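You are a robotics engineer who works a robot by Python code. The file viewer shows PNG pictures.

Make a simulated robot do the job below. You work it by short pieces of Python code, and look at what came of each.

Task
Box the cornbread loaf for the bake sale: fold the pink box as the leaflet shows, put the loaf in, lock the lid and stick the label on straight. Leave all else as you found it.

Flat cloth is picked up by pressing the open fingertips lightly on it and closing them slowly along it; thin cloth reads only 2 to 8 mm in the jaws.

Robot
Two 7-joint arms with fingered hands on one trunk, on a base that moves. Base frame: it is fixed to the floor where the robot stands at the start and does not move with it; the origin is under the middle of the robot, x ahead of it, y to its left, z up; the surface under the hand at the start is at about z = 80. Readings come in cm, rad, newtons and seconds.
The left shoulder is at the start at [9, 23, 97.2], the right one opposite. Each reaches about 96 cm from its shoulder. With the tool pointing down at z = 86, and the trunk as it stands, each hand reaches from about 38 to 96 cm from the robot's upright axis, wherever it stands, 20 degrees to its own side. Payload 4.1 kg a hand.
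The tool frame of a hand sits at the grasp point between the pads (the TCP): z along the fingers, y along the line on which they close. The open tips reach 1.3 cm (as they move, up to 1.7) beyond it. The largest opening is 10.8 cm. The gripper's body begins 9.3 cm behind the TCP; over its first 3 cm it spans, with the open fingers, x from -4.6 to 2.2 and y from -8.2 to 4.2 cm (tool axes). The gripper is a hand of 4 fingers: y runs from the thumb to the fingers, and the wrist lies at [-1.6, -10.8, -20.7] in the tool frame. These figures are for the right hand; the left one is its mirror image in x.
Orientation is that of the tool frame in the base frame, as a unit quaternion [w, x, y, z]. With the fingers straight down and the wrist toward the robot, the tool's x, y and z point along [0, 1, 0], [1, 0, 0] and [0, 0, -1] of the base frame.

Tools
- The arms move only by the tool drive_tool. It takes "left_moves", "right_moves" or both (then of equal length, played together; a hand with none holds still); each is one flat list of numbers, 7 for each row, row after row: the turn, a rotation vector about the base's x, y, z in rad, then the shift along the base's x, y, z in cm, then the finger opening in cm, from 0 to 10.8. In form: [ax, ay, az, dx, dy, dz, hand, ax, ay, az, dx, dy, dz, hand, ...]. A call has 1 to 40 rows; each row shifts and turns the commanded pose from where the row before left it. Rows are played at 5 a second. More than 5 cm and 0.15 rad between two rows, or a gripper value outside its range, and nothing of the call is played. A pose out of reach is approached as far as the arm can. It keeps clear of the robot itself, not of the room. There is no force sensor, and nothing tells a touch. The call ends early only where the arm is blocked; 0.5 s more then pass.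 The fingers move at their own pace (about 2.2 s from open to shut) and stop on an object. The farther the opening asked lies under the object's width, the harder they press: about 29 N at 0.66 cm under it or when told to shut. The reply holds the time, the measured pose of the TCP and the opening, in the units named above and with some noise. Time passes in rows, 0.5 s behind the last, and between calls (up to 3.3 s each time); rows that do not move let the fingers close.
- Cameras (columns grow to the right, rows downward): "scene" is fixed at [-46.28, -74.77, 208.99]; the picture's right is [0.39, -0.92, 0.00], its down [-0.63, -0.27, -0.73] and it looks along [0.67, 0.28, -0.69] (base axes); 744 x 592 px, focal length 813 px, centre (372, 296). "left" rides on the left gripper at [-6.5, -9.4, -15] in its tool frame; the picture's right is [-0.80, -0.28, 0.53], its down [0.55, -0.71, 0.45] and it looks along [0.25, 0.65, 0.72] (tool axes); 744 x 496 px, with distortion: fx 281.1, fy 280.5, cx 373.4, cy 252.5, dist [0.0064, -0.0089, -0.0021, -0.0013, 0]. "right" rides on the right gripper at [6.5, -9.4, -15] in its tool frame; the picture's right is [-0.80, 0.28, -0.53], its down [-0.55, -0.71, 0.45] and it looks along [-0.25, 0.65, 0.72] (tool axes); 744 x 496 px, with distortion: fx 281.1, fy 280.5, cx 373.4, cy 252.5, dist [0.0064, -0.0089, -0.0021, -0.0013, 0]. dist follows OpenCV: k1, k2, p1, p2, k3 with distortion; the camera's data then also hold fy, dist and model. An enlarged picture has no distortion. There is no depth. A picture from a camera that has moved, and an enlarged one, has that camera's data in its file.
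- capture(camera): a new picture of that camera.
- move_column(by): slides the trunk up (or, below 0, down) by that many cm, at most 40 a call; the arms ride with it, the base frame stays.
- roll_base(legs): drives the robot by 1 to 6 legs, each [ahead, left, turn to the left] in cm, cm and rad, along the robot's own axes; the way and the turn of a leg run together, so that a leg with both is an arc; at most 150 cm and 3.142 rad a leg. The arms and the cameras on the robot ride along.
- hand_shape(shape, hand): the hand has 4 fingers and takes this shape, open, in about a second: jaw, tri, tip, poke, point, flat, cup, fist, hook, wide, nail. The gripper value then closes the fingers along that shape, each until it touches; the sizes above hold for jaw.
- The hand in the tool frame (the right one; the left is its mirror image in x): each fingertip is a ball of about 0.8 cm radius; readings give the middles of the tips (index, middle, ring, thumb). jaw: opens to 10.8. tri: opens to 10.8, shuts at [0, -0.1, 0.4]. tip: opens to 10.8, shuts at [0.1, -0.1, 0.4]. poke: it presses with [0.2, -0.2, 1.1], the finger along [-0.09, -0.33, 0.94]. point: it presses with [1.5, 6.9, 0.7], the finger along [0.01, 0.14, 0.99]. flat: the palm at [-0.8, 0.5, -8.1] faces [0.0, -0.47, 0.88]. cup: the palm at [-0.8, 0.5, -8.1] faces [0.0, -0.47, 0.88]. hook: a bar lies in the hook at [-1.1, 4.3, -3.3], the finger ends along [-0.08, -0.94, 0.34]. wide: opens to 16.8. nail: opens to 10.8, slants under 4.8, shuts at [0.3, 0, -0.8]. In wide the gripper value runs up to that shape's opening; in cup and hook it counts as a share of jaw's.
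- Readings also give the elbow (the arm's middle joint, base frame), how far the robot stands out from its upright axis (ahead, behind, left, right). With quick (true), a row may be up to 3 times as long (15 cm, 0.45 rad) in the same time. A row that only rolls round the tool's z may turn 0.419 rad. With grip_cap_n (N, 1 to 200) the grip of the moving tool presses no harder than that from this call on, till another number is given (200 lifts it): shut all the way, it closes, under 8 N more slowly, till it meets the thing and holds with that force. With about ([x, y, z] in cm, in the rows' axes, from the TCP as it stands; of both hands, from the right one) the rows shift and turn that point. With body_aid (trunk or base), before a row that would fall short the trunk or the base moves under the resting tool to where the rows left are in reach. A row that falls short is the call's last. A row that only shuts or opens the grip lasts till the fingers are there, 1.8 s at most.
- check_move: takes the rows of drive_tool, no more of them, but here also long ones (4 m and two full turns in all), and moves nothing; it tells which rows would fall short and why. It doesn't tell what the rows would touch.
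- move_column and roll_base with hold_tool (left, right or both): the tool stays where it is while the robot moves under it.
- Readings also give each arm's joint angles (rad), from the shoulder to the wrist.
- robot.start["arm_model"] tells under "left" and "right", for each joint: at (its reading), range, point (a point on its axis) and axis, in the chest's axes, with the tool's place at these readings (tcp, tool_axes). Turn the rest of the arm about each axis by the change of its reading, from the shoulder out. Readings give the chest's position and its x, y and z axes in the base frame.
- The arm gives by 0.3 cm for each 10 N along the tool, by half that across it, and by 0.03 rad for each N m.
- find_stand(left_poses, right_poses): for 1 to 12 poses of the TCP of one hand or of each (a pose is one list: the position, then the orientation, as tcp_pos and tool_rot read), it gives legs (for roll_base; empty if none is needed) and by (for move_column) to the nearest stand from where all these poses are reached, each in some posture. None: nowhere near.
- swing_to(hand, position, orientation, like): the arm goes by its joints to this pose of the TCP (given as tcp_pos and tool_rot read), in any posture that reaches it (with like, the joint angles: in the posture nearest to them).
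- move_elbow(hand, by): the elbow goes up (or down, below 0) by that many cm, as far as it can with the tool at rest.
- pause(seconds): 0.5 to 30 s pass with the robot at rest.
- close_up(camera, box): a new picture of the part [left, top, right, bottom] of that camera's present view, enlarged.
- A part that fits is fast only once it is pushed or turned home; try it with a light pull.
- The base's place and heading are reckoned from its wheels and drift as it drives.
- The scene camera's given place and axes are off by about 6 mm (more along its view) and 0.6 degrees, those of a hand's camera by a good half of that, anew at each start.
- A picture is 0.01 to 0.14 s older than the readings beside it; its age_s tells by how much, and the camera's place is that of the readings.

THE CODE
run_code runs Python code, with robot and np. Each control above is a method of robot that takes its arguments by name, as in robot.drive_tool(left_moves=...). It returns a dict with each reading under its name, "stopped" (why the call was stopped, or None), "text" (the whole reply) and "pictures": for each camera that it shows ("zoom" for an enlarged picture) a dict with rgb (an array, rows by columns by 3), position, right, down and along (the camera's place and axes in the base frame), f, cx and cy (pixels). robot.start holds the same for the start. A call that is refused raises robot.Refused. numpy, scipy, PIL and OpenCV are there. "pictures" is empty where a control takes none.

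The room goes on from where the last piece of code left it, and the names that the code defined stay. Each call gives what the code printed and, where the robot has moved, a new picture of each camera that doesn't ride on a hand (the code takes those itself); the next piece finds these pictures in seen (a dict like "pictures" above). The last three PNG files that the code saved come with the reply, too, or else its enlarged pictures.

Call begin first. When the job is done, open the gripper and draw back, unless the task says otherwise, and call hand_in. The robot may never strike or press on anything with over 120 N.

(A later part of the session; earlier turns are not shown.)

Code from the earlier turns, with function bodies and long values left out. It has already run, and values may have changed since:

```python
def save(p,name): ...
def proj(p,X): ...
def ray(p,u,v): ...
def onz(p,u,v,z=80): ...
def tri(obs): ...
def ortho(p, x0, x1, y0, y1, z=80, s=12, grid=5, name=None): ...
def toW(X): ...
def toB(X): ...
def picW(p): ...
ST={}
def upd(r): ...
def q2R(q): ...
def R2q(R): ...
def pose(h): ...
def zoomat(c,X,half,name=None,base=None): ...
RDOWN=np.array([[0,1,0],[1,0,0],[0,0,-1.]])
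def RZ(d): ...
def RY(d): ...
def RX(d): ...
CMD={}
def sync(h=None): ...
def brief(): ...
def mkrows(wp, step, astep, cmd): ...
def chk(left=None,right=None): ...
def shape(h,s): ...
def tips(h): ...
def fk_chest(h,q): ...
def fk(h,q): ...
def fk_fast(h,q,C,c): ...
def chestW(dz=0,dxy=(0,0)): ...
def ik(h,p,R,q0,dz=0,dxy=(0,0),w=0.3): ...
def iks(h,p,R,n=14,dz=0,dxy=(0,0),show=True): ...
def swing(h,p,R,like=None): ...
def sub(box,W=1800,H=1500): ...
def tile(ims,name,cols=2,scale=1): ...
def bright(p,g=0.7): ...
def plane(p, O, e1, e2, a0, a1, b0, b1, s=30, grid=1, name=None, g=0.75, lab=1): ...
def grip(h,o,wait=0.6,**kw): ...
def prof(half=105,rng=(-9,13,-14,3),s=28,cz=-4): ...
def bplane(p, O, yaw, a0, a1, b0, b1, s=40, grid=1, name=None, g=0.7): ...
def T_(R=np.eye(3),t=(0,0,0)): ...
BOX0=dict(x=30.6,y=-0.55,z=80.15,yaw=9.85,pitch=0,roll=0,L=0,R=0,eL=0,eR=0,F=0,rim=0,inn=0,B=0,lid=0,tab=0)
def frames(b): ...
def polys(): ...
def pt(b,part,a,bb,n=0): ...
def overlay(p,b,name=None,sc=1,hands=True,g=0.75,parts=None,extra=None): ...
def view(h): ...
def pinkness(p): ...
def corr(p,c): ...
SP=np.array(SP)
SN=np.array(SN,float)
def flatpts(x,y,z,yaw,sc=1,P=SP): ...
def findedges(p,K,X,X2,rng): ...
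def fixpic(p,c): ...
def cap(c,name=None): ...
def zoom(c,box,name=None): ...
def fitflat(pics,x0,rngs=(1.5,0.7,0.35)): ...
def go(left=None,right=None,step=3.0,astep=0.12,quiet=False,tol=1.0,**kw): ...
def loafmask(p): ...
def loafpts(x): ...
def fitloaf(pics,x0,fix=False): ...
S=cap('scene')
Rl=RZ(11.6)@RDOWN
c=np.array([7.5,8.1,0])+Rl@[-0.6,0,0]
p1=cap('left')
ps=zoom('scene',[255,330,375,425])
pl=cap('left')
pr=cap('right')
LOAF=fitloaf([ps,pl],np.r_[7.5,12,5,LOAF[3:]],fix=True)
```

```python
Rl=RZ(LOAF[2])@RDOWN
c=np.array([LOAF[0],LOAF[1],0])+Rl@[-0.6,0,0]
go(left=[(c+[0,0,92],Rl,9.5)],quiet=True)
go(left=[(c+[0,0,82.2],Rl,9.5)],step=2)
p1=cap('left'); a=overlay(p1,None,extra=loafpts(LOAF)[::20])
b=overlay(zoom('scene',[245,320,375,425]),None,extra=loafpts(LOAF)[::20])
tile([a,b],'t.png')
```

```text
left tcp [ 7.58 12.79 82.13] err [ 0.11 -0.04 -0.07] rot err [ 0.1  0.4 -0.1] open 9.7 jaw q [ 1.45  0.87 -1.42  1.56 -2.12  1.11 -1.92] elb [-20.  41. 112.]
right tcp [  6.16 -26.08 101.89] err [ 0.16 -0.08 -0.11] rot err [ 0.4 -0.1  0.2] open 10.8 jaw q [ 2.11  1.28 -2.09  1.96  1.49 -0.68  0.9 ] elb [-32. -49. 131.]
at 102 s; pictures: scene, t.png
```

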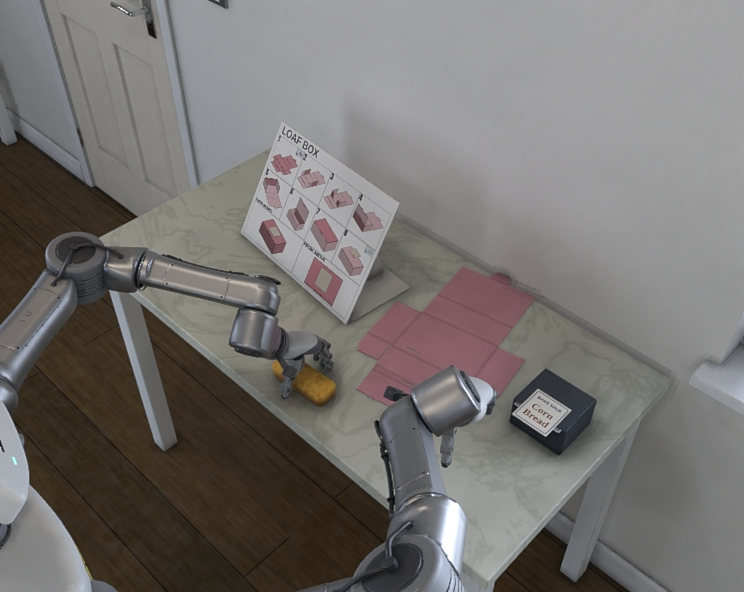

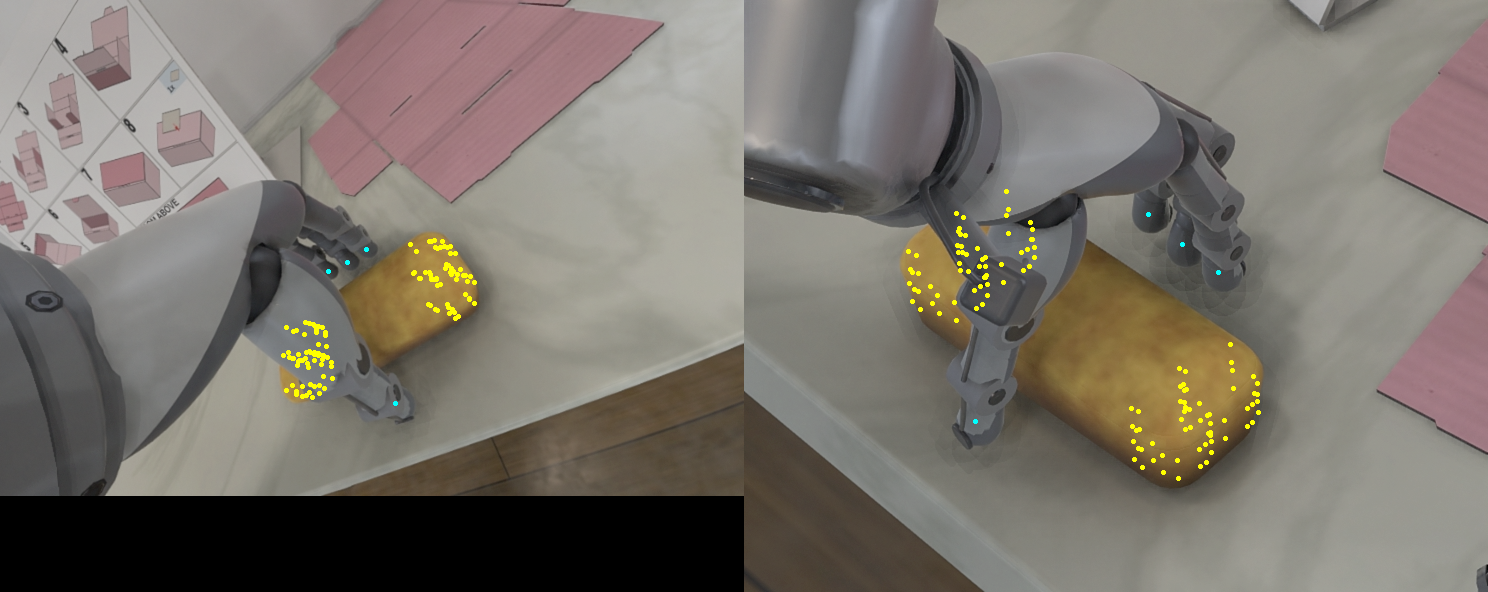

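```python
grip('left',3.0,wait=1.0,grip_cap_n=8)
go(left=[(c+[0,0,85.5],Rl,3.0)],step=1.0)
print(ST['left_fingertips'])
a=overlay(cap('left'),None); b=overlay(zoom('scene',[245,320,375,425]),None)
tile([a,b],'t.png')
```

```text
left open 4.77 [[-0.94, 2.97, 0.39], [0.88, 2.95, 0.33], [2.78, 2.97, -0.02], [0.37, -3.47, 0.31]]
left tcp [ 7.41 12.62 85.5 ] err [-0.06 -0.21  0.  ] rot err [-0.   0.4 -0.1] open 4.73 jaw q [ 1.49  0.9  -1.4   1.58 -2.07  1.15 -1.95] elb [-20.  42. 114.]
right tcp [  6.15 -26.09 101.9 ] err [ 0.15 -0.09 -0.1 ] rot err [ 0.4 -0.1  0.2] open 10.8 jaw q [ 2.11  1.28 -2.09  1.96  1.49 -0.68  0.9 ] elb [-32. -49. 131.]
[[-0.94, 2.97, 0.39], [0.88, 2.95, 0.33], [2.78, 2.97, -0.02], [0.37, -3.47, 0.31]]
at 106 s; pictures: scene, t.png
```

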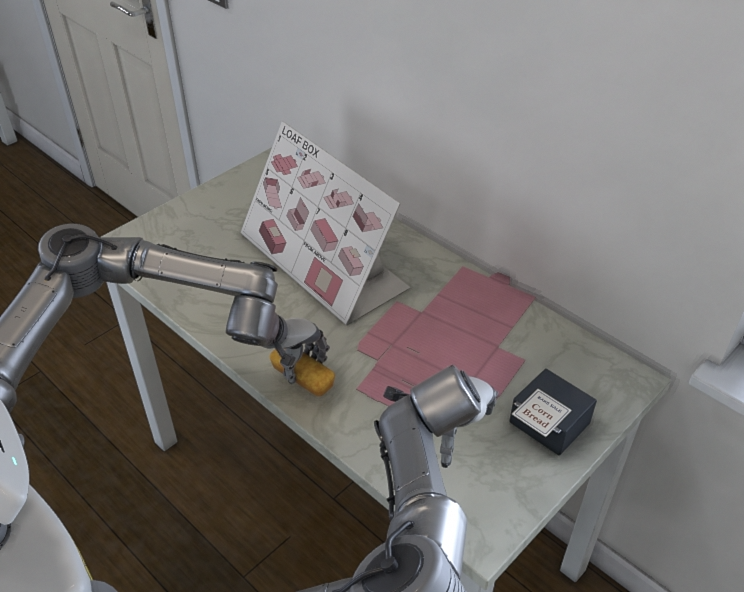

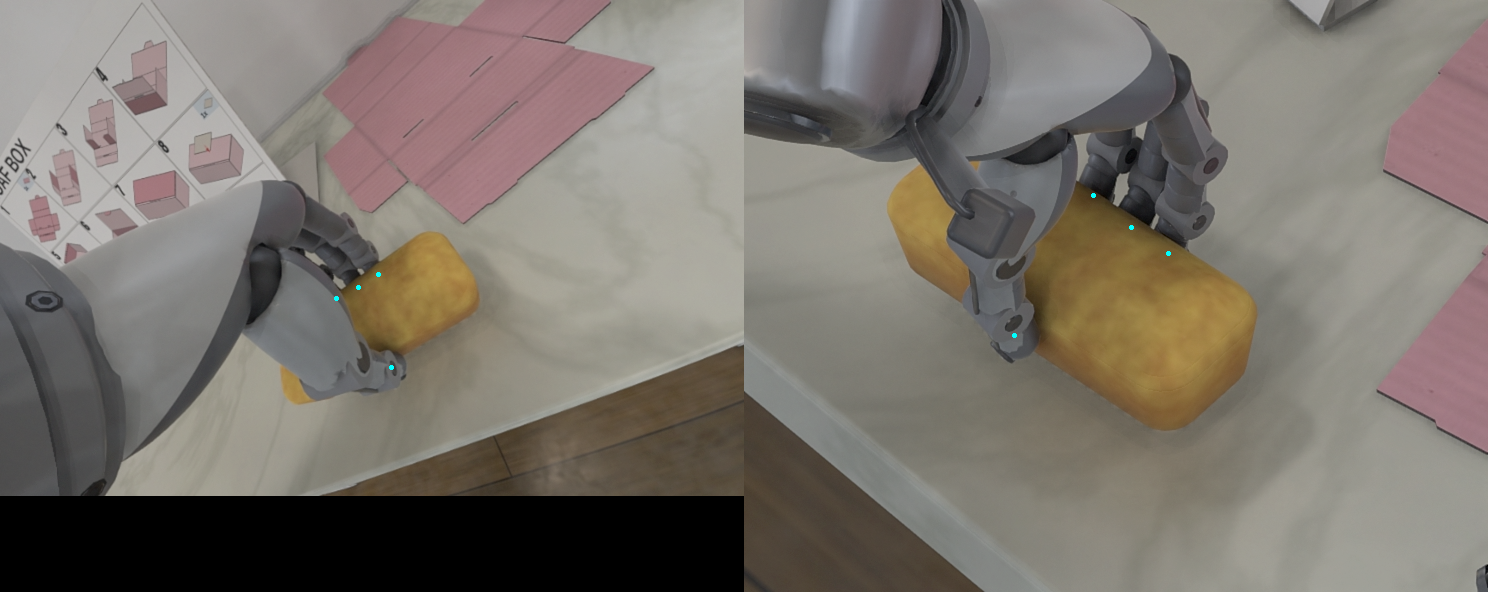

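```python
Rl2=RZ(10)@RDOWN
ok=go(left=[([11,46,85.5],Rl2,3.0)],step=2.0,quiet=True)
if ok:
    go(left=[([11,46,82.15],Rl2,3.0)],step=0.7)
    grip('left',9.5,wait=0.7)
    go(left=[([11,46,94],Rl2,9.5)],step=2,quiet=True)
    go(left=[([8,26,100],RDOWN,10.8)])
```

```text
left tcp [10.88 45.83 82.22] err [-0.12 -0.17  0.07] rot err [0.1 0.1 0.1] open 4.7 jaw q [ 1.23  1.29 -1.38  1.25 -1.74  0.76 -2.61] elb [-31.  54. 112.]
right tcp [  6.13 -26.06 102.01] err [ 0.13 -0.06  0.01] rot err [ 0.2 -0.1  0.2] open 10.8 jaw q [ 2.11  1.28 -2.09  1.96  1.49 -0.68  0.9 ] elb [-32. -49. 131.]
left open 9.76 [[-1.0, 5.53, 0.37], [0.96, 5.49, 0.51], [2.79, 5.66, 0.08], [0.69, -5.5, 0.28]]
left tcp [  8.09  26.1  100.23] err [0.09 0.1  0.23] rot err [-0.1  0.1  0.2] open 10.73 jaw q [ 1.61  1.22 -1.35  1.52 -1.73  1.14 -2.41] elb [-27.  50. 120.]
right tcp [  6.1  -26.08 101.96] err [ 0.1  -0.08 -0.04] rot err [ 0.2 -0.1  0.2] open 10.8 jaw q [ 2.13  1.27 -2.11  1.96  1.5  -0.67  0.9 ] elb [-33. -48. 132.]
at 119 s; pictures: scene
```

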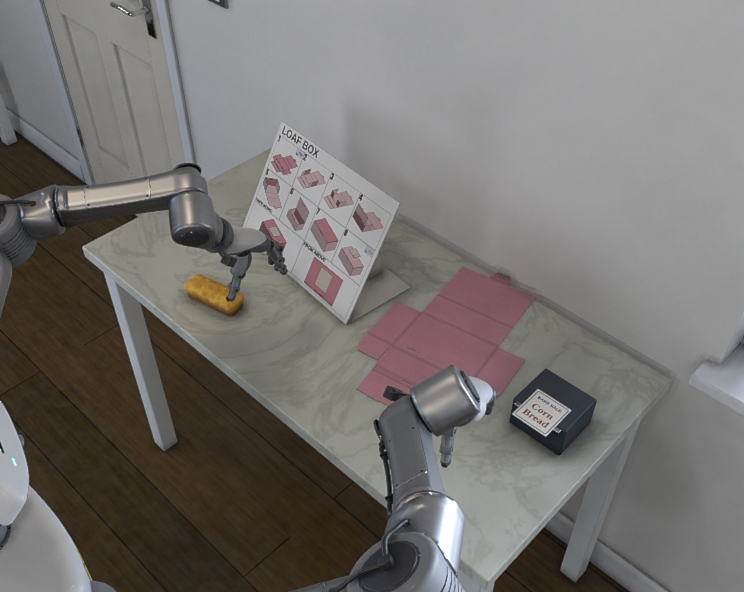

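```python
BOX=dict(BOX0); BOX.update(x=29.85,y=-1.48,yaw=10.1)
Rl=RZ(10)@RDOWN
c=pt(BOX,'floor',-8.0,-0.7); print(c)
chk(left=([c[0],c[1],81.2],Rl,7))
go(left=[([c[0]-6,c[1]+4,92],Rl,7),([c[0],c[1],83],Rl,7)])
upd(robot.pause(seconds=0.5)); print(tips('left').round(2),ST['left_fingertips'])
p=cap('right'); fitflat([p],[29.85,-1.48,10.1]); overlay(zoomat('right',c,120,base=p),BOX,'t.png')
```

```text
[22.09673127 -3.57208603 80.15      ]
every row is in reach
left fingertips at the last pose, as now bent (base frame): [[61.4, -43.0, 80.8], [61.9, -41.2, 80.7], [62.2, -39.4, 81.2], [49.8, -39.2, 81.0]]
left tcp [21.75 -3.67 82.99] err [-0.35 -0.1  -0.01] rot err [-0.1  0.1  0.1] open 7.16 jaw q [ 1.58  0.2  -1.4   0.47 -1.96  1.04 -2.24] elb [-16.  16. 109.]
right tcp [  6.07 -26.11 101.8 ] err [ 0.07 -0.11 -0.2 ] rot err [ 0.4 -0.1  0.2] open 10.8 jaw q [ 2.13  1.27 -2.11  1.96  1.5  -0.67  0.9 ] elb [-33. -48. 132.]
[[26.23 -3.75 82.51]
 [25.73 -1.89 82.57]
 [25.47 -0.12 82.97]
 [17.4  -3.86 82.66]] [[-0.9, 4.4, 0.46], [1.01, 4.24, 0.4], [2.8, 4.29, 0.0], [0.54, -4.31, 0.33]]
fit [29.8  -1.39 10.21] [116] 0.018
at 123 s; pictures: scene, t.png
```

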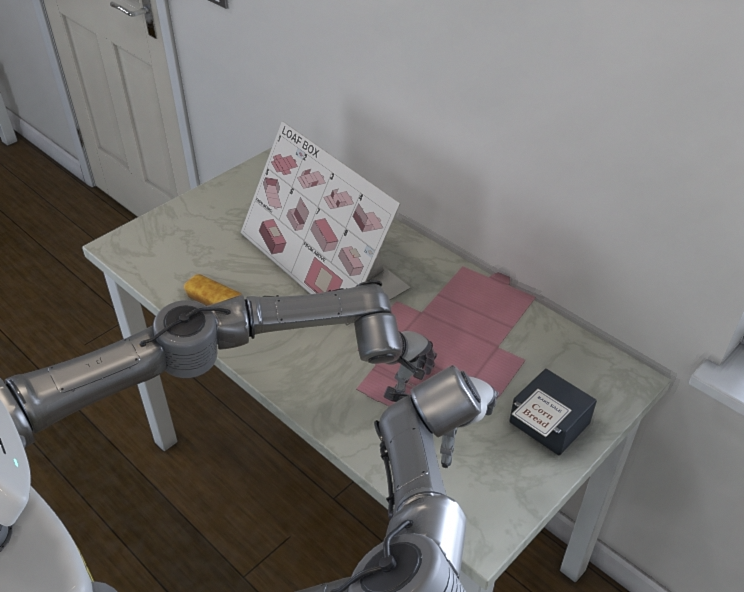

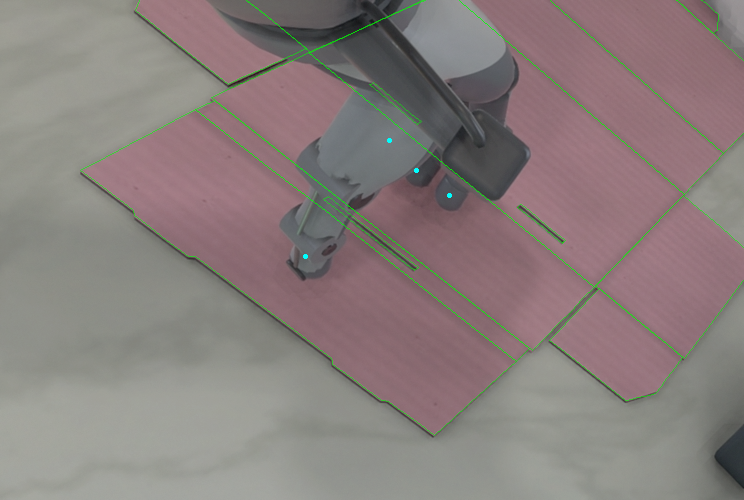

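```python
for z in(81.6,81.35,81.15,81.0):
    go(left=([c[0],c[1],z],Rl),step=0.7,quiet=True); print(z,pose('left')[0].round(2),tips('left')[:,2].round(2),ST['left_fingertips'])
go(left=([c[0]-8,c[1],81.0],Rl),step=1.0)
print(ST['left_fingertips'])
p=cap('right'); x=fitflat([p],[21.85,-1.48,10.1]); BOX.update(x=x[0],y=x[1],yaw=x[2]); overlay(p,BOX,'t.png')
```

```text
81.6 [22.   -3.65 81.47] [81.01 81.06 81.46 81.14] [[-0.9, 4.4, 0.46], [1.01, 4.24, 0.4], [2.8, 4.29, 0.0], [0.54, -4.31, 0.33]]
81.35 [22.1  -3.61 81.54] [81.09 81.15 81.54 81.2 ] [[-0.9, 4.4, 0.46], [1.01, 4.24, 0.4], [2.8, 4.29, 0.0], [0.54, -4.31, 0.33]]
81.15 [22.09 -3.63 81.54] [81.1  81.16 81.56 81.19] [[-0.9, 4.4, 0.46], [1.01, 4.24, 0.4], [2.8, 4.29, 0.0], [0.54, -4.31, 0.33]]
81.0 [22.14 -3.72 81.43] [81.07 81.06 81.45 81.26] [[-0.81, 4.18, 0.39], [1.01, 4.24, 0.4], [2.8, 4.29, 0.0], [0.48, -4.34, 0.14]]
left tcp [14.12 -3.74 81.46] err [ 0.03 -0.17  0.46] rot err [-0.1 -1.  -0. ] open 7.07 jaw q [ 1.59  0.38 -1.52  1.02 -2.05  1.13 -1.84] elb [-15.  23. 112.]
right tcp [  6.   -26.21 101.99] err [-0.   -0.21 -0.01] rot err [ 0.4 -0.1  0.2] open 10.8 jaw q [ 2.13  1.27 -2.11  1.96  1.5  -0.67  0.9 ] elb [-33. -49. 132.]
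[[-0.88, 4.31, 0.44], [1.01, 4.24, 0.4], [2.8, 4.29, 0.0], [0.51, -4.21, 0.32]]
fit [-0.99 -5.35  8.61] [19] 0.019
at 128 s; pictures: scene, t.png
```

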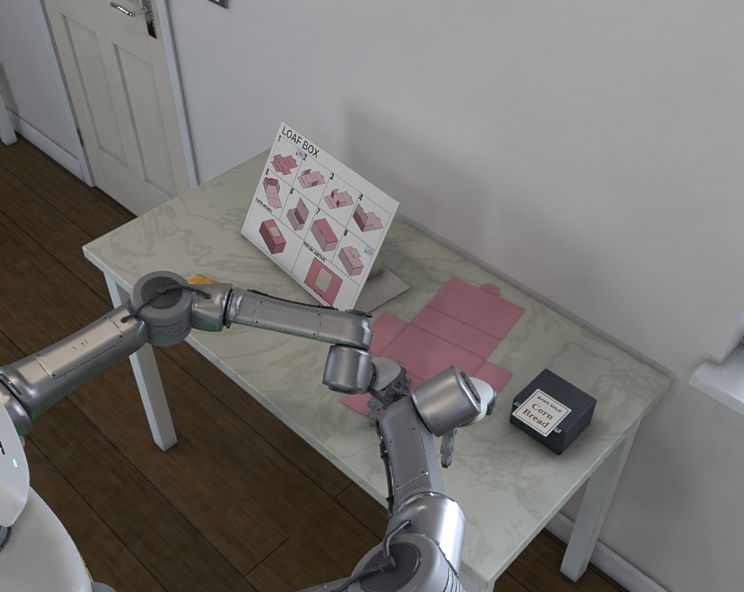

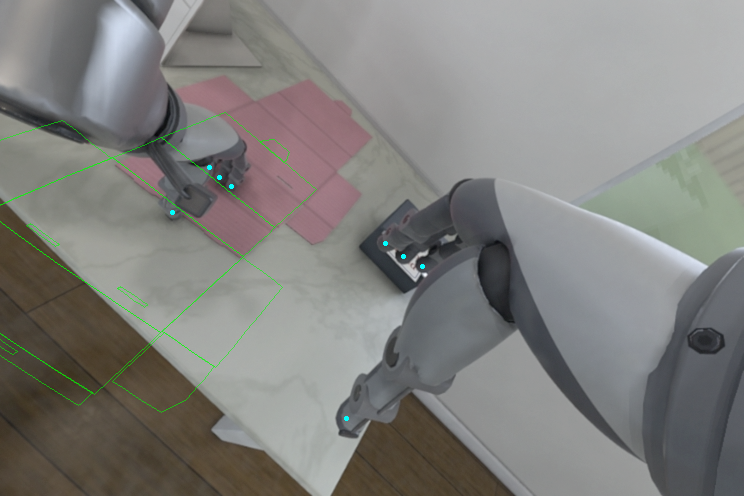

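```python
def coarse(p,x0,du=(-6,6),dv=(-4,4),dy=(-12,12)):
    K=(pinkness(p)>18).astype(float); H,W=K.shape; best=(-1,None)
    Pin=SP-0.35*SN; Pout=SP+0.35*SN
    def samp(X):
        uv=np.round(proj(p,X)).astype(int); ok=(uv[:,0]>=0)&(uv[:,0]<W)&(uv[:,1]>=0)&(uv[:,1]<H)
        return K[np.clip(uv[:,1],0,H-1),np.clip(uv[:,0],0,W-1)],ok
    for yaw in np.arange(x0[2]+dy[0],x0[2]+dy[1]+.1,1.5):
        A=flatpts(0,0,80.15,yaw,P=Pin);B=flatpts(0,0,80.15,yaw,P=Pout)
        for u in np.arange(x0[0]+du[0],x0[0]+du[1]+.1,0.5):
            for v in np.arange(x0[1]+dv[0],x0[1]+dv[1]+.1,0.5):
                a,o1=samp(A+[u,v,0]);b,o2=samp(B+[u,v,0]); s=((a*(1-b))*o1*o2).sum()
                if s>best[0]: best=(s,[u,v,yaw])
    return best[1]
def locflat(p,x0,**kw):
    x=fitflat([p],coarse(p,x0,**kw),rngs=(0.7,0.35)); BOX.update(x=x[0],y=x[1],yaw=x[2]); return x
locflat(p,[24,-1.5,10]); overlay(zoomat('right',[16,-3,80],150,base=p),BOX,'t.png')
```

```text
fit [25.12 -1.57  9.23] [125] 0.02
at 128 s; pictures: t.png
```

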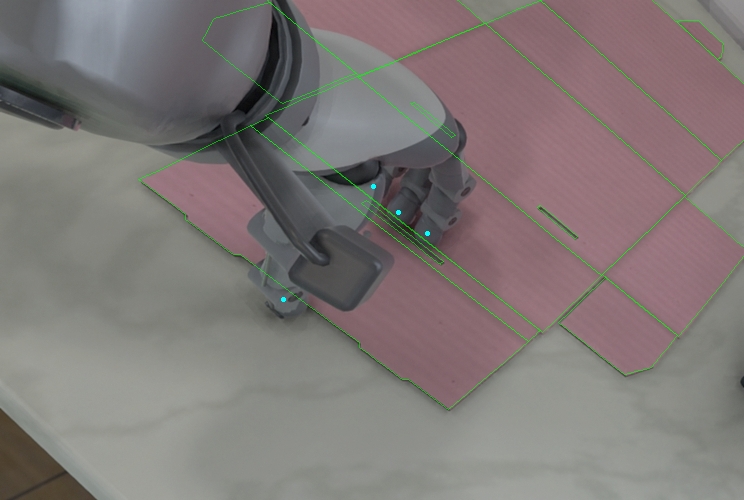

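```python
cur=CMD['left'][0].copy()
go(left=[(cur+[0,0,2.5],Rl),([22.5,-2.8,83.5],Rl),([22.5,-2.8,82],Rl)],step=2,quiet=True)
go(left=([22.5,-2.8,81.25],Rl),step=0.4,quiet=True); print(pose('left')[0],tips('left')[:,2].round(2))
for k in range(2):
    go(left=(CMD['left'][0]+[-4,0,0],Rl),step=0.6,quiet=True); print(pose('left')[0].round(2),tips('left')[:,2].round(2))
    p=cap('right'); locflat(p,[BOX['x']-2,BOX['y'],BOX['yaw']],du=(-3,3),dv=(-2,2),dy=(-6,6))
overlay(p,BOX,'t.png')
```

```text
[22.54506215 -3.03058661 81.5       ] [81.06 81.1  81.49 81.19]
[18.43 -3.05 81.38] [80.96 81.   81.41 81.  ]
fit [24.13 -1.59 10.02] [119] 0.018
[14.53 -2.87 81.49] [81.09 81.06 81.53 81.24]
fit [24.11 -1.58 10.03] [127] 0.018
at 134 s; pictures: scene, t.png
```

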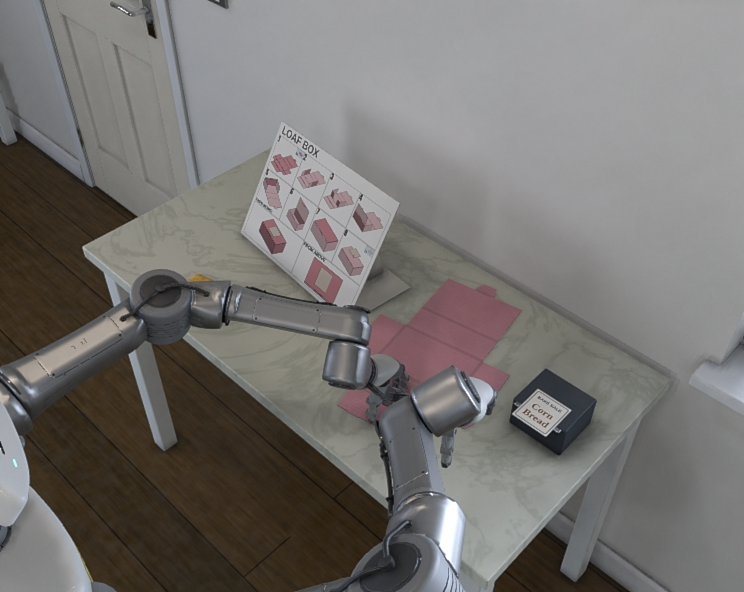

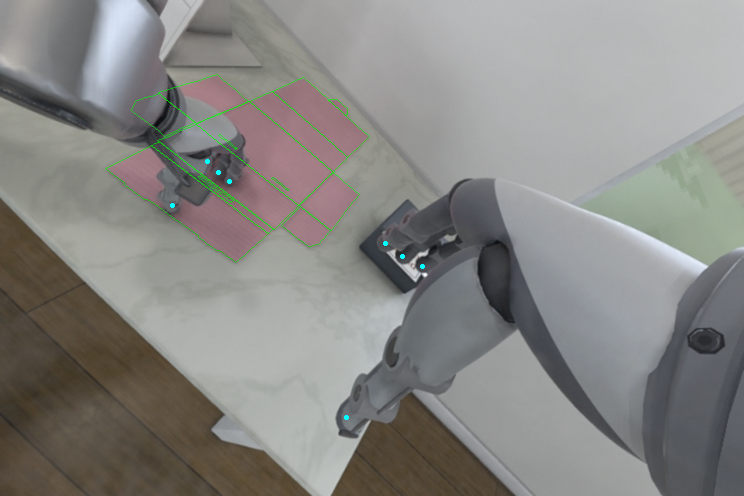

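```python
cur=CMD['left'][0].copy()
go(left=[(cur+[0,0,5],Rl)],step=2,quiet=True)
shape('left','flat'); upd(robot.pause(seconds=1.0)); print(ST['left_fingertips'])
def tcp_for(h,X,R,i=0,off=None):
    t=np.array(ST[h+'_fingertips'][i]) if off is None else np.array(off,float)
    return np.asarray(X,float)-R@t
Rl=RZ(0)@RDOWN
tgt=pt(BOX,'floor',6,0); print(tgt)
go(left=(tcp_for('left',tgt+[0,0,2.0],Rl,1),Rl),step=2); print(tips('left').round(2))
base=CMD['left'][0].copy()
for dz in(1.0,1.3,1.6,1.9):
    go(left=(base-[0,0,dz],Rl),step=0.5,quiet=True); print(dz,(pose('left')[0]-CMD['left'][0]).round(2),tips('left')[:,2].round(2),ST['left_fingertips'])
go(left=(CMD['left'][0]+[-5,0,0],Rl),step=1.0,quiet=True); print((pose('left')[0]-CMD['left'][0]).round(2),tips('left')[:,2].round(2))
p=cap('right'); locflat(p,[BOX['x']-2.5,BOX['y'],BOX['yaw']],du=(-3,3),dv=(-2,2),dy=(-6,6))
overlay(zoomat('right',[20,-3,83],150,base=p),BOX,'t.png')
```

```text
left flat 10.38 [[-1.27, 10.02, -2.22], [1.05, 11.06, -1.71], [3.5, 10.31, -2.33], [-1.32, 4.91, -2.61]]
[[-1.35, 10.41, -2.75], [1.11, 11.52, -2.09], [3.44, 10.44, -2.52], [-1.35, 5.45, -2.97]]
[30.01866606 -0.53833217 80.15      ]
left tcp [18.51 -1.69 80.19] err [ 0.01 -0.04  0.13] rot err [-0.   0.2  0.3] open 0.0 flat q [ 1.53  0.38 -1.48  0.82 -1.95  0.96 -2.21] elb [-15.  23. 109.]
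right tcp [  6.18 -26.14 101.95] err [ 0.18 -0.14 -0.05] rot err [ 0.4 -0.1  0.2] open 10.8 jaw q [ 2.13  1.27 -2.11  1.96  1.5  -0.67  0.9 ] elb [-33. -48. 131.]
[[28.94 -2.98 82.91]
 [30.03 -0.51 82.25]
 [28.94  1.81 82.68]
 [23.98 -3.01 83.15]]
1.0 [ 0.11 -0.19  0.14] [81.91 81.24 81.67 82.15] [[-1.35, 10.41, -2.75], [1.11, 11.52, -2.09], [3.44, 10.44, -2.52], [-1.35, 5.45, -2.97]]
1.3 [-0.05 -0.28  0.07] [81.55 80.89 81.32 81.79] [[-1.35, 10.41, -2.75], [1.11, 11.52, -2.09], [3.44, 10.44, -2.52], [-1.35, 5.45, -2.97]]
1.6 [-0.03 -0.26  0.18] [81.41 80.88 81.17 81.62] [[-1.35, 10.41, -2.75], [1.15, 11.64, -2.22], [3.44, 10.44, -2.52], [-1.35, 5.45, -2.97]]
1.9 [ 0.16 -0.22  0.24] [81.23 80.78 81.01 81.41] [[-1.35, 10.41, -2.75], [1.17, 11.57, -2.28], [3.44, 10.44, -2.52], [-1.35, 5.45, -2.97]]
[ 0.04 -0.2   0.24] [81.28 80.7  81.03 81.44]
fit [21.58 -1.64 10.8 ] [127] 0.016
at 144 s; pictures: scene, t.png
```

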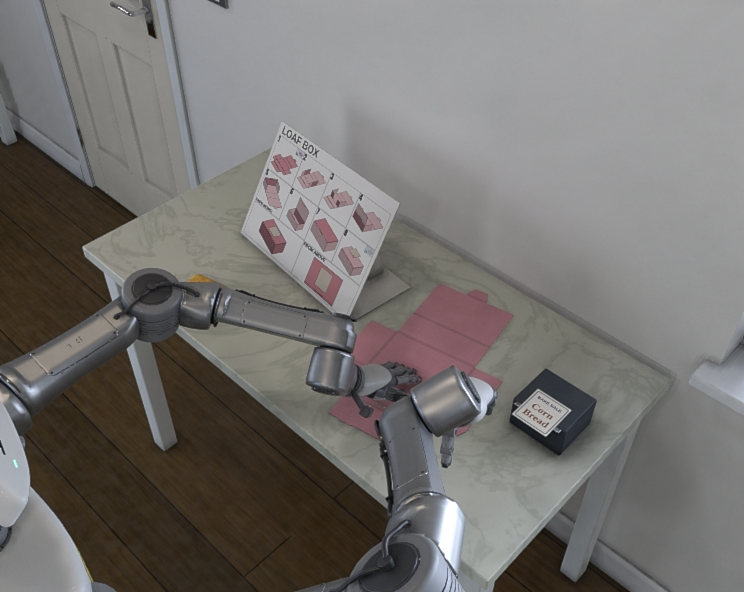

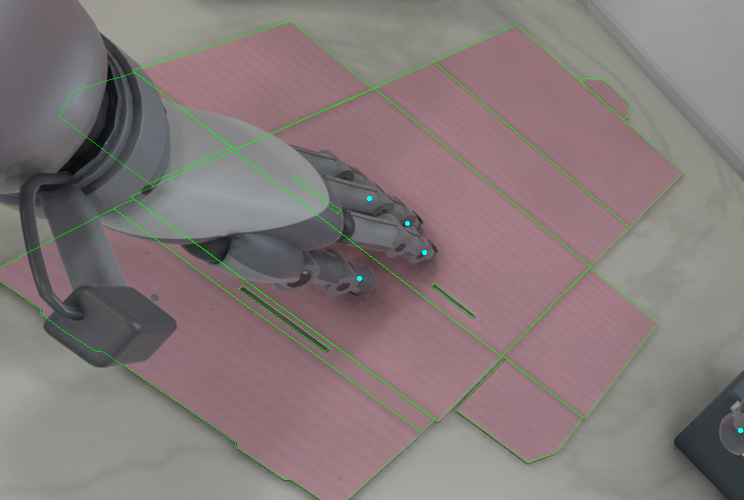

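```python
zc=CMD['left'][0][2]
go(left=(CMD['left'][0]+[-12,0,0],Rl),step=2.0,quiet=True); print((pose('left')[0]-CMD['left'][0]).round(2),tips('left').round(2))
p=cap('right'); locflat(p,[BOX['x']-6,BOX['y'],BOX['yaw']],du=(-7,6),dv=(-2,2),dy=(-9,9))
overlay(p,BOX,'t.png')
```

```text
[-0.09 -0.31  0.34] [[11.77 -3.34 81.43]
 [12.77 -0.88 80.68]
 [11.82  1.45 81.18]
 [ 6.81 -3.32 81.57]]
fit [11.4  -1.84 11.06] [125] 0.022
at 145 s; pictures: scene, t.png
```

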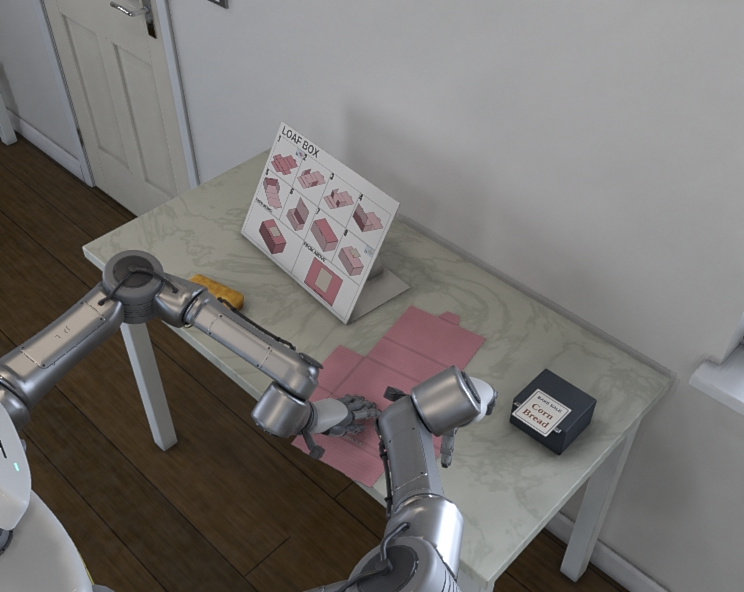

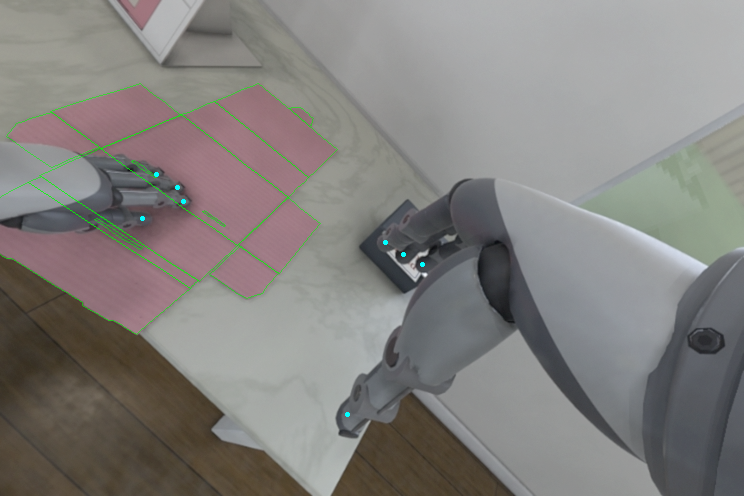

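```python
def stroke(h,a,b,d,R,step=2.5,zt=80.42):
    X=pt(BOX,'floor',a,b); X[2]=zt
    off=[1.11 if h=='left' else -1.11,11.52,-2.09]
    P=tcp_for(h,X,R,off=off)
    cur=CMD[h][0].copy(); cur[2]=max(cur[2],P[2]+2.5)
    go(**{h:[(cur,None),(P+[0,0,2.5],R),(P+[0,0,0.7],R)]},quiet=True)
    go(**{h:[(P,R)]},step=0.35,quiet=True)
    go(**{h:[(P+np.array(d),R)]},step=step,quiet=True)
print(tips('left')[1,2]-(pose('left')[0]-CMD['left'][0])[2],CMD['left'][0]+Rl@[1.11,11.52,-2.09])
stroke('left',10,-4.5,[-8,0,0],Rl,zt=80.3)
p=cap('right'); locflat(p,[BOX['x']-5,BOX['y'],BOX['yaw']-6],du=(-4,5),dv=(-3,3),dy=(-12,9))
overlay(p,BOX,'t.png')
```

```text
80.34390024166999 [13.01866606 -0.53833217 80.25      ]
fit [ 4.6  -1.2   6.73] [113] 0.022
at 149 s; pictures: scene, t.png
```

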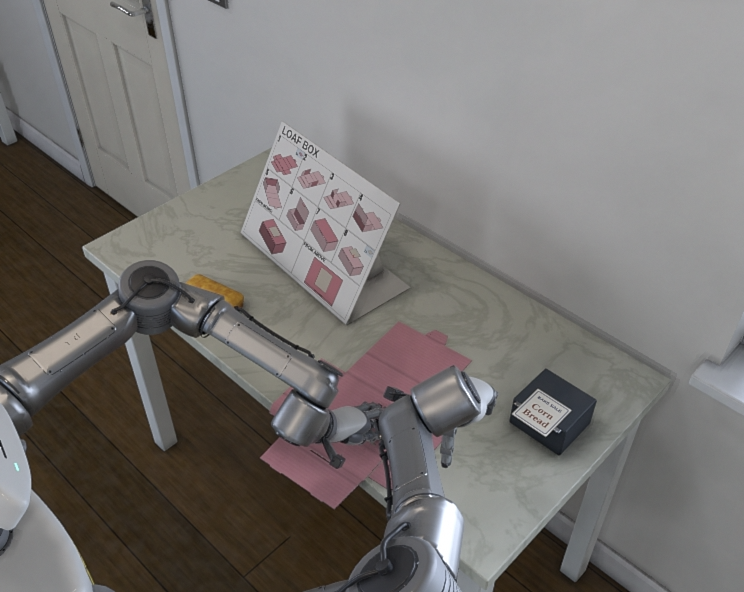

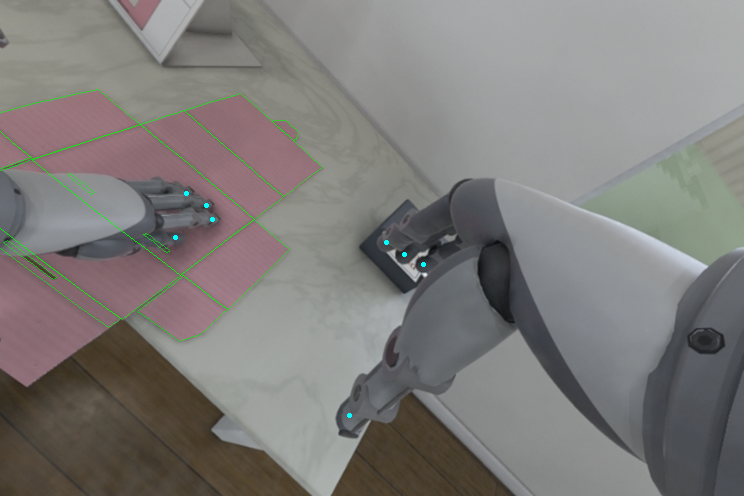

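```python
stroke('left',10,-7,[-6,0,0],Rl,zt=80.3)
p=cap('right'); locflat(p,[BOX['x']-4,BOX['y'],BOX['yaw']-4],du=(-3,4),dv=(-3,3),dy=(-9,6))
overlay(p,BOX,'t.png')
```

```text
fit [ 0.7   0.18 -1.37] [103] 0.019
at 153 s; pictures: scene, t.png
```

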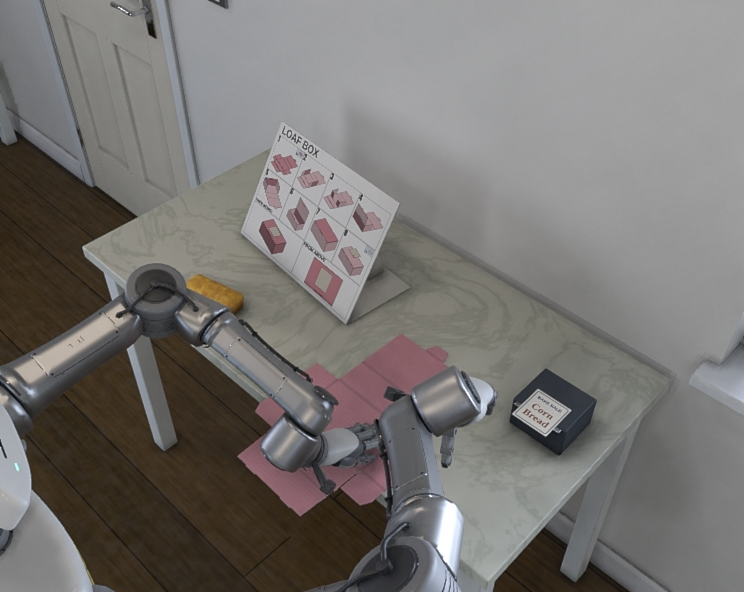

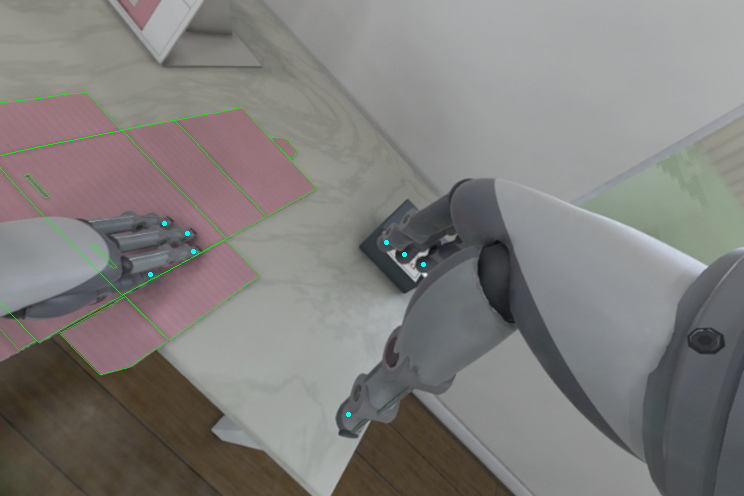

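```python
stroke('left',11,0.5,[-5,0,0],Rl,zt=80.3)
p=cap('right'); locflat(p,[BOX['x']-4,BOX['y'],BOX['yaw']],du=(-2,3),dv=(-2,2),dy=(-4.5,4.5))
go(left=(CMD['left'][0]+[3,0,7],Rl),quiet=True)
shape('left','jaw'); grip('left',8.5)
c=pt(BOX,'floor',9.2,1.5)
go(left=([c[0],c[1],83],Rl),quiet=True); print(tips('left').round(2))
go(left=([c[0],c[1],81.05],Rl),step=0.5); print(tips('left').round(2))
shape('right','point'); upd(robot.pause(seconds=0.6)); print(ST['right_fingertips'])
Rr=RZ(55)@RY(-45)@RDOWN
for X in([-1.9,-15,78],[-1.9,-7,85.5]):
    P=tcp_for('right',X,Rr); print(P.round(1)); iks('right',P,Rr,n=10)
chk(right=(tcp_for('right',[-5,-22,88],Rr),Rr))
```

```text
fit [-3.51 -0.   -1.  ] [96] 0.016
left jaw 10.62 [[-0.99, 6.43, 0.3], [1.03, 6.72, 0.44], [2.79, 7.06, -0.21], [0.68, -5.44, 0.38]]
left open 8.38 [[-0.91, 5.02, 0.39], [1.0, 5.12, 0.46], [2.85, 4.99, 0.03], [0.61, -4.99, 0.19]]
[[10.76  0.15 82.43]
 [10.78  2.05 82.36]
 [10.75  3.91 82.79]
 [ 0.76  1.71 82.69]]
left tcp [ 5.82  1.01 81.36] err [ 0.11 -0.33  0.31] rot err [-0.1 -0.3 -0.2] open 8.4 jaw q [ 1.61  0.64 -1.57  1.5  -2.09  1.11 -1.74] elb [-16.  32. 114.]
right tcp [  6.08 -26.07 101.81] err [ 0.08 -0.07 -0.19] rot err [ 0.4 -0.1  0.2] open 10.8 jaw q [ 2.14  1.27 -2.11  1.95  1.52 -0.68  0.88] elb [-33. -48. 131.]
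[[1.084e+01 8.000e-02 8.100e+01]
 [1.088e+01 1.960e+00 8.107e+01]
 [1.082e+01 3.840e+00 8.136e+01]
 [8.300e-01 1.640e+00 8.114e+01]]
right point 0.02 [[1.57, 7.17, -0.14], [-1.04, -0.89, -5.48], [-2.74, -1.03, -6.61], [1.1, 3.73, -2.96]]
[[1.55, 6.82, 0.03], [-1.03, -0.84, -5.76], [-2.68, -0.97, -6.76], [1.04, 3.55, -2.9]]
[ -3.4 -19.9  73.2]
right [ 0.25  0.95 -0.73  1.69 -0.32  0.39  1.14] margin 0.82 elbow [-45. -54.  86.] wrist [-15. -39.  80.]
right [ 0.09  0.55 -0.07  1.95  1.57 -0.83 -0.89] margin 0.56 elbow [-49. -44.  76.] wrist [-15. -39.  80.]
right [ 0.9   1.22 -1.45  1.63 -2.4  -0.53 -2.61] margin 0.39 elbow [-34. -56. 102.] wrist [-15. -39.  80.]
[ -3.4 -11.9  80.7]
right [ 0.43  0.99 -0.86  1.9  -0.38  0.1   1.33] margin 0.62 elbow [-40. -54.  89.] wrist [-15. -31.  88.]
right [ 0.88  1.2  -1.21  1.85 -2.4  -0.2  -2.59] margin 0.42 elbow [-33. -55. 102.] wrist [-15. -31.  88.]
right [ 0.18  0.38 -0.11  2.15  1.19 -0.93 -0.53] margin 0.37 elbow [-45. -38.  73.] wrist [-15. -31.  88.]
right [ 0.24  0.74 -0.42  2.15  1.17 -0.51 -0.31] margin 0.36 elbow [-44. -48.  80.] wrist [-15. -31.  88.]
every row is in reach
right fingertips at the last pose, as now bent (base frame): [[23.9, -48.5, 88.0], [17.5, -55.9, 86.7], [17.7, -57.8, 87.3], [20.5, -51.3, 87.7]]
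at 165 s; pictures: scene
```

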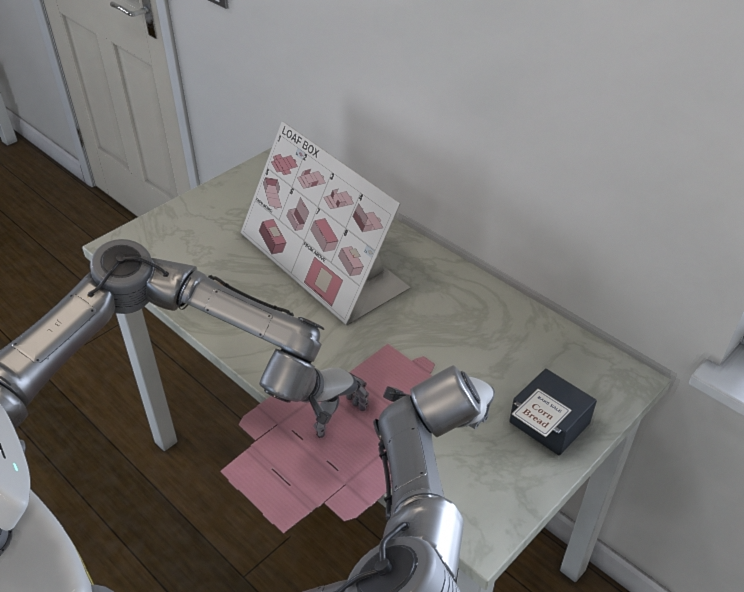

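```python
np.set_printoptions(suppress=True)
def T(h,X,R,i=0): return (tcp_for(h,X,R,i),R)
go(right=[T('right',[-5,-22,92],Rr)],astep=0.1)
go(right=[T('right',[-4.5,-20,82],Rr)],step=2)
print(tips('right').round(2),ST['right_fingertips'])
pr=cap('right'); pl=cap('left')
tile([overlay(pr,BOX),overlay(pl,BOX)],'t.png')
```

```text
left tcp [ 5.88  0.92 81.43] err [ 0.17 -0.41  0.38] rot err [-0.1 -0.1 -0.1] open 8.37 jaw q [ 1.6   0.63 -1.57  1.49 -2.08  1.11 -1.76] elb [-16.  32. 114.]
right tcp [ -6.51 -26.86  86.84] err [ 0.   -0.   -0.36] rot err [-0.2  0.   0.2] open 0.02 point q [ 0.23  1.37 -0.65  1.99  0.05  0.36  1.07] elb [-48. -61.  99.]
left tcp [ 5.88  0.92 81.43] err [ 0.17 -0.41  0.38] rot err [ 0.1 -0.1  0.1] open 8.38 jaw q [ 1.61  0.63 -1.57  1.49 -2.08  1.11 -1.76] elb [-16.  32. 114.]
right tcp [ -5.85 -24.84  77.09] err [ 0.16  0.02 -0.11] rot err [0.1 0.  0.1] open 0.02 point q [ 0.22  1.17 -0.75  1.85 -0.    0.38  0.94] elb [-47. -58.  92.]
[[ -4.35 -19.98  81.9 ]
 [ -7.65 -29.4   80.91]
 [ -6.78 -30.86  81.18]
 [ -6.44 -23.87  81.65]] [[1.55, 6.82, 0.03], [-1.13, -0.67, -6.08], [-2.68, -0.97, -6.76], [1.04, 3.55, -2.9]]
at 170 s; pictures: scene, t.png
```

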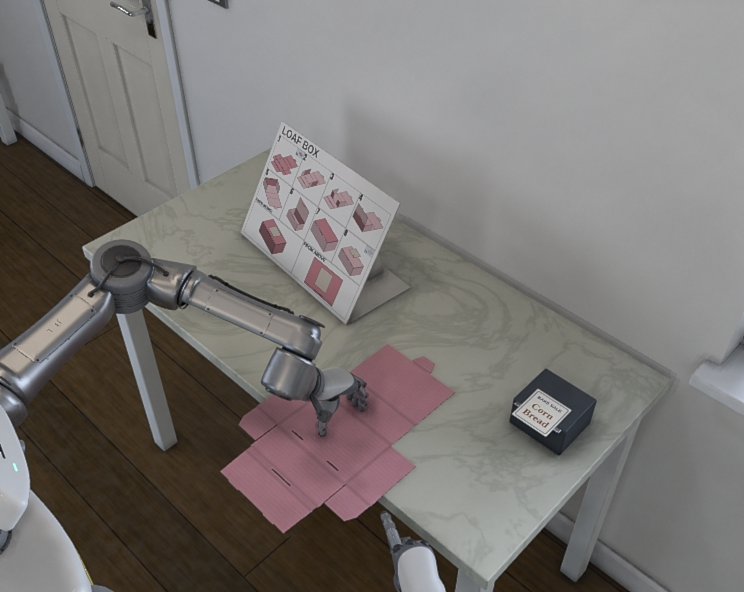

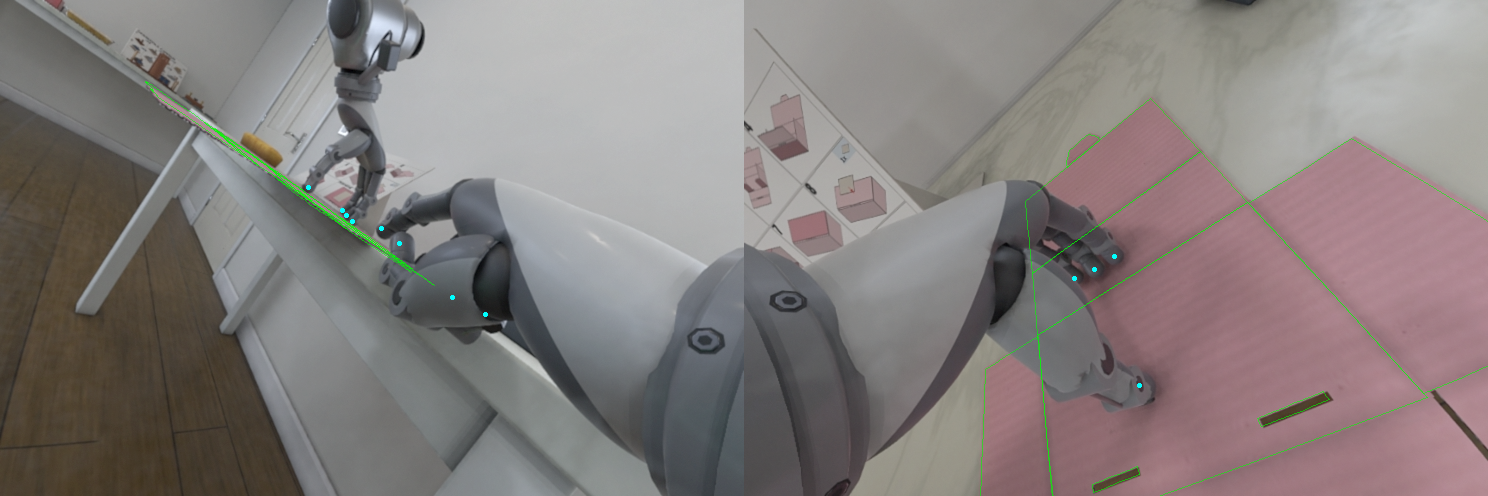

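```python
def wallpt(side,th,a=1.6,r=5.3,n=-0.95):
    b=dict(BOX); b[side]=th; return pt(b,side,a,r if side=='L' else -r,n)
print(wallpt('R',0).round(2),wallpt('R',90).round(2))
X0=wallpt('R',0)
go(right=[T('right',[-4.3,-20,78],Rr),T('right',X0-[0,0,1.2],Rr)],step=1.0)
print(tips('right').round(2))
go(right=[T('right',wallpt('R',t),Rr) for t in range(0,46,5)],step=0.6)
print(tips('right').round(2))
def look(name='t.png',b=None,half=75,c=None,cams=('left','right')):
    b=BOX if b is None else b
    c=pt(b,'floor',3,0,3) if c is None else c
    global PS,PL,PR
    PS=zoomat('scene',c,half,base=S); PL=cap('left'); PR=cap('right')
    ims=[overlay(PS,b),overlay(PS,None,hands=False)]+[overlay(p,b) for p in(PL,PR)]
    tile(ims,name)
BOX['R']=45; look(half=100)
```

```text
[ -2.18 -14.95  79.2 ] [ -2.1  -10.6   85.45]
left tcp [ 5.88  0.92 81.43] err [ 0.17 -0.41  0.38] rot err [ 0.1 -0.1  0.1] open 8.38 jaw q [ 1.61  0.63 -1.57  1.49 -2.08  1.11 -1.75] elb [-16.  32. 114.]
right tcp [ -3.49 -19.58  73.13] err [ 0.2   0.22 -0.07] rot err [0.1 0.  0.1] open 0.02 point q [ 0.3   1.02 -0.84  1.77 -0.04  0.31  0.91] elb [-44. -55.  88.]
[[ -1.98 -14.73  77.94]
 [ -5.29 -24.15  76.95]
 [ -4.41 -25.6   77.22]
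 [ -4.07 -18.61  77.69]]
left tcp [ 5.88  0.92 81.42] err [ 0.17 -0.41  0.37] rot err [ 0.   0.  -0.1] open 8.41 jaw q [ 1.61  0.63 -1.57  1.5  -2.08  1.11 -1.76] elb [-16.  32. 114.]
right tcp [ -3.69 -18.92  78.37] err [-0.02  0.   -0.05] rot err [-0.1  0.2  0.2] open 10.34 point q [ 0.34  1.09 -0.83  1.88 -0.03  0.23  0.98] elb [-43. -56.  91.]
[[ -2.18 -14.17  83.06]
 [ -5.48 -23.48  82.21]
 [ -4.6  -24.93  82.47]
 [ -4.27 -17.94  82.93]]
at 175 s; pictures: scene, t.png
```

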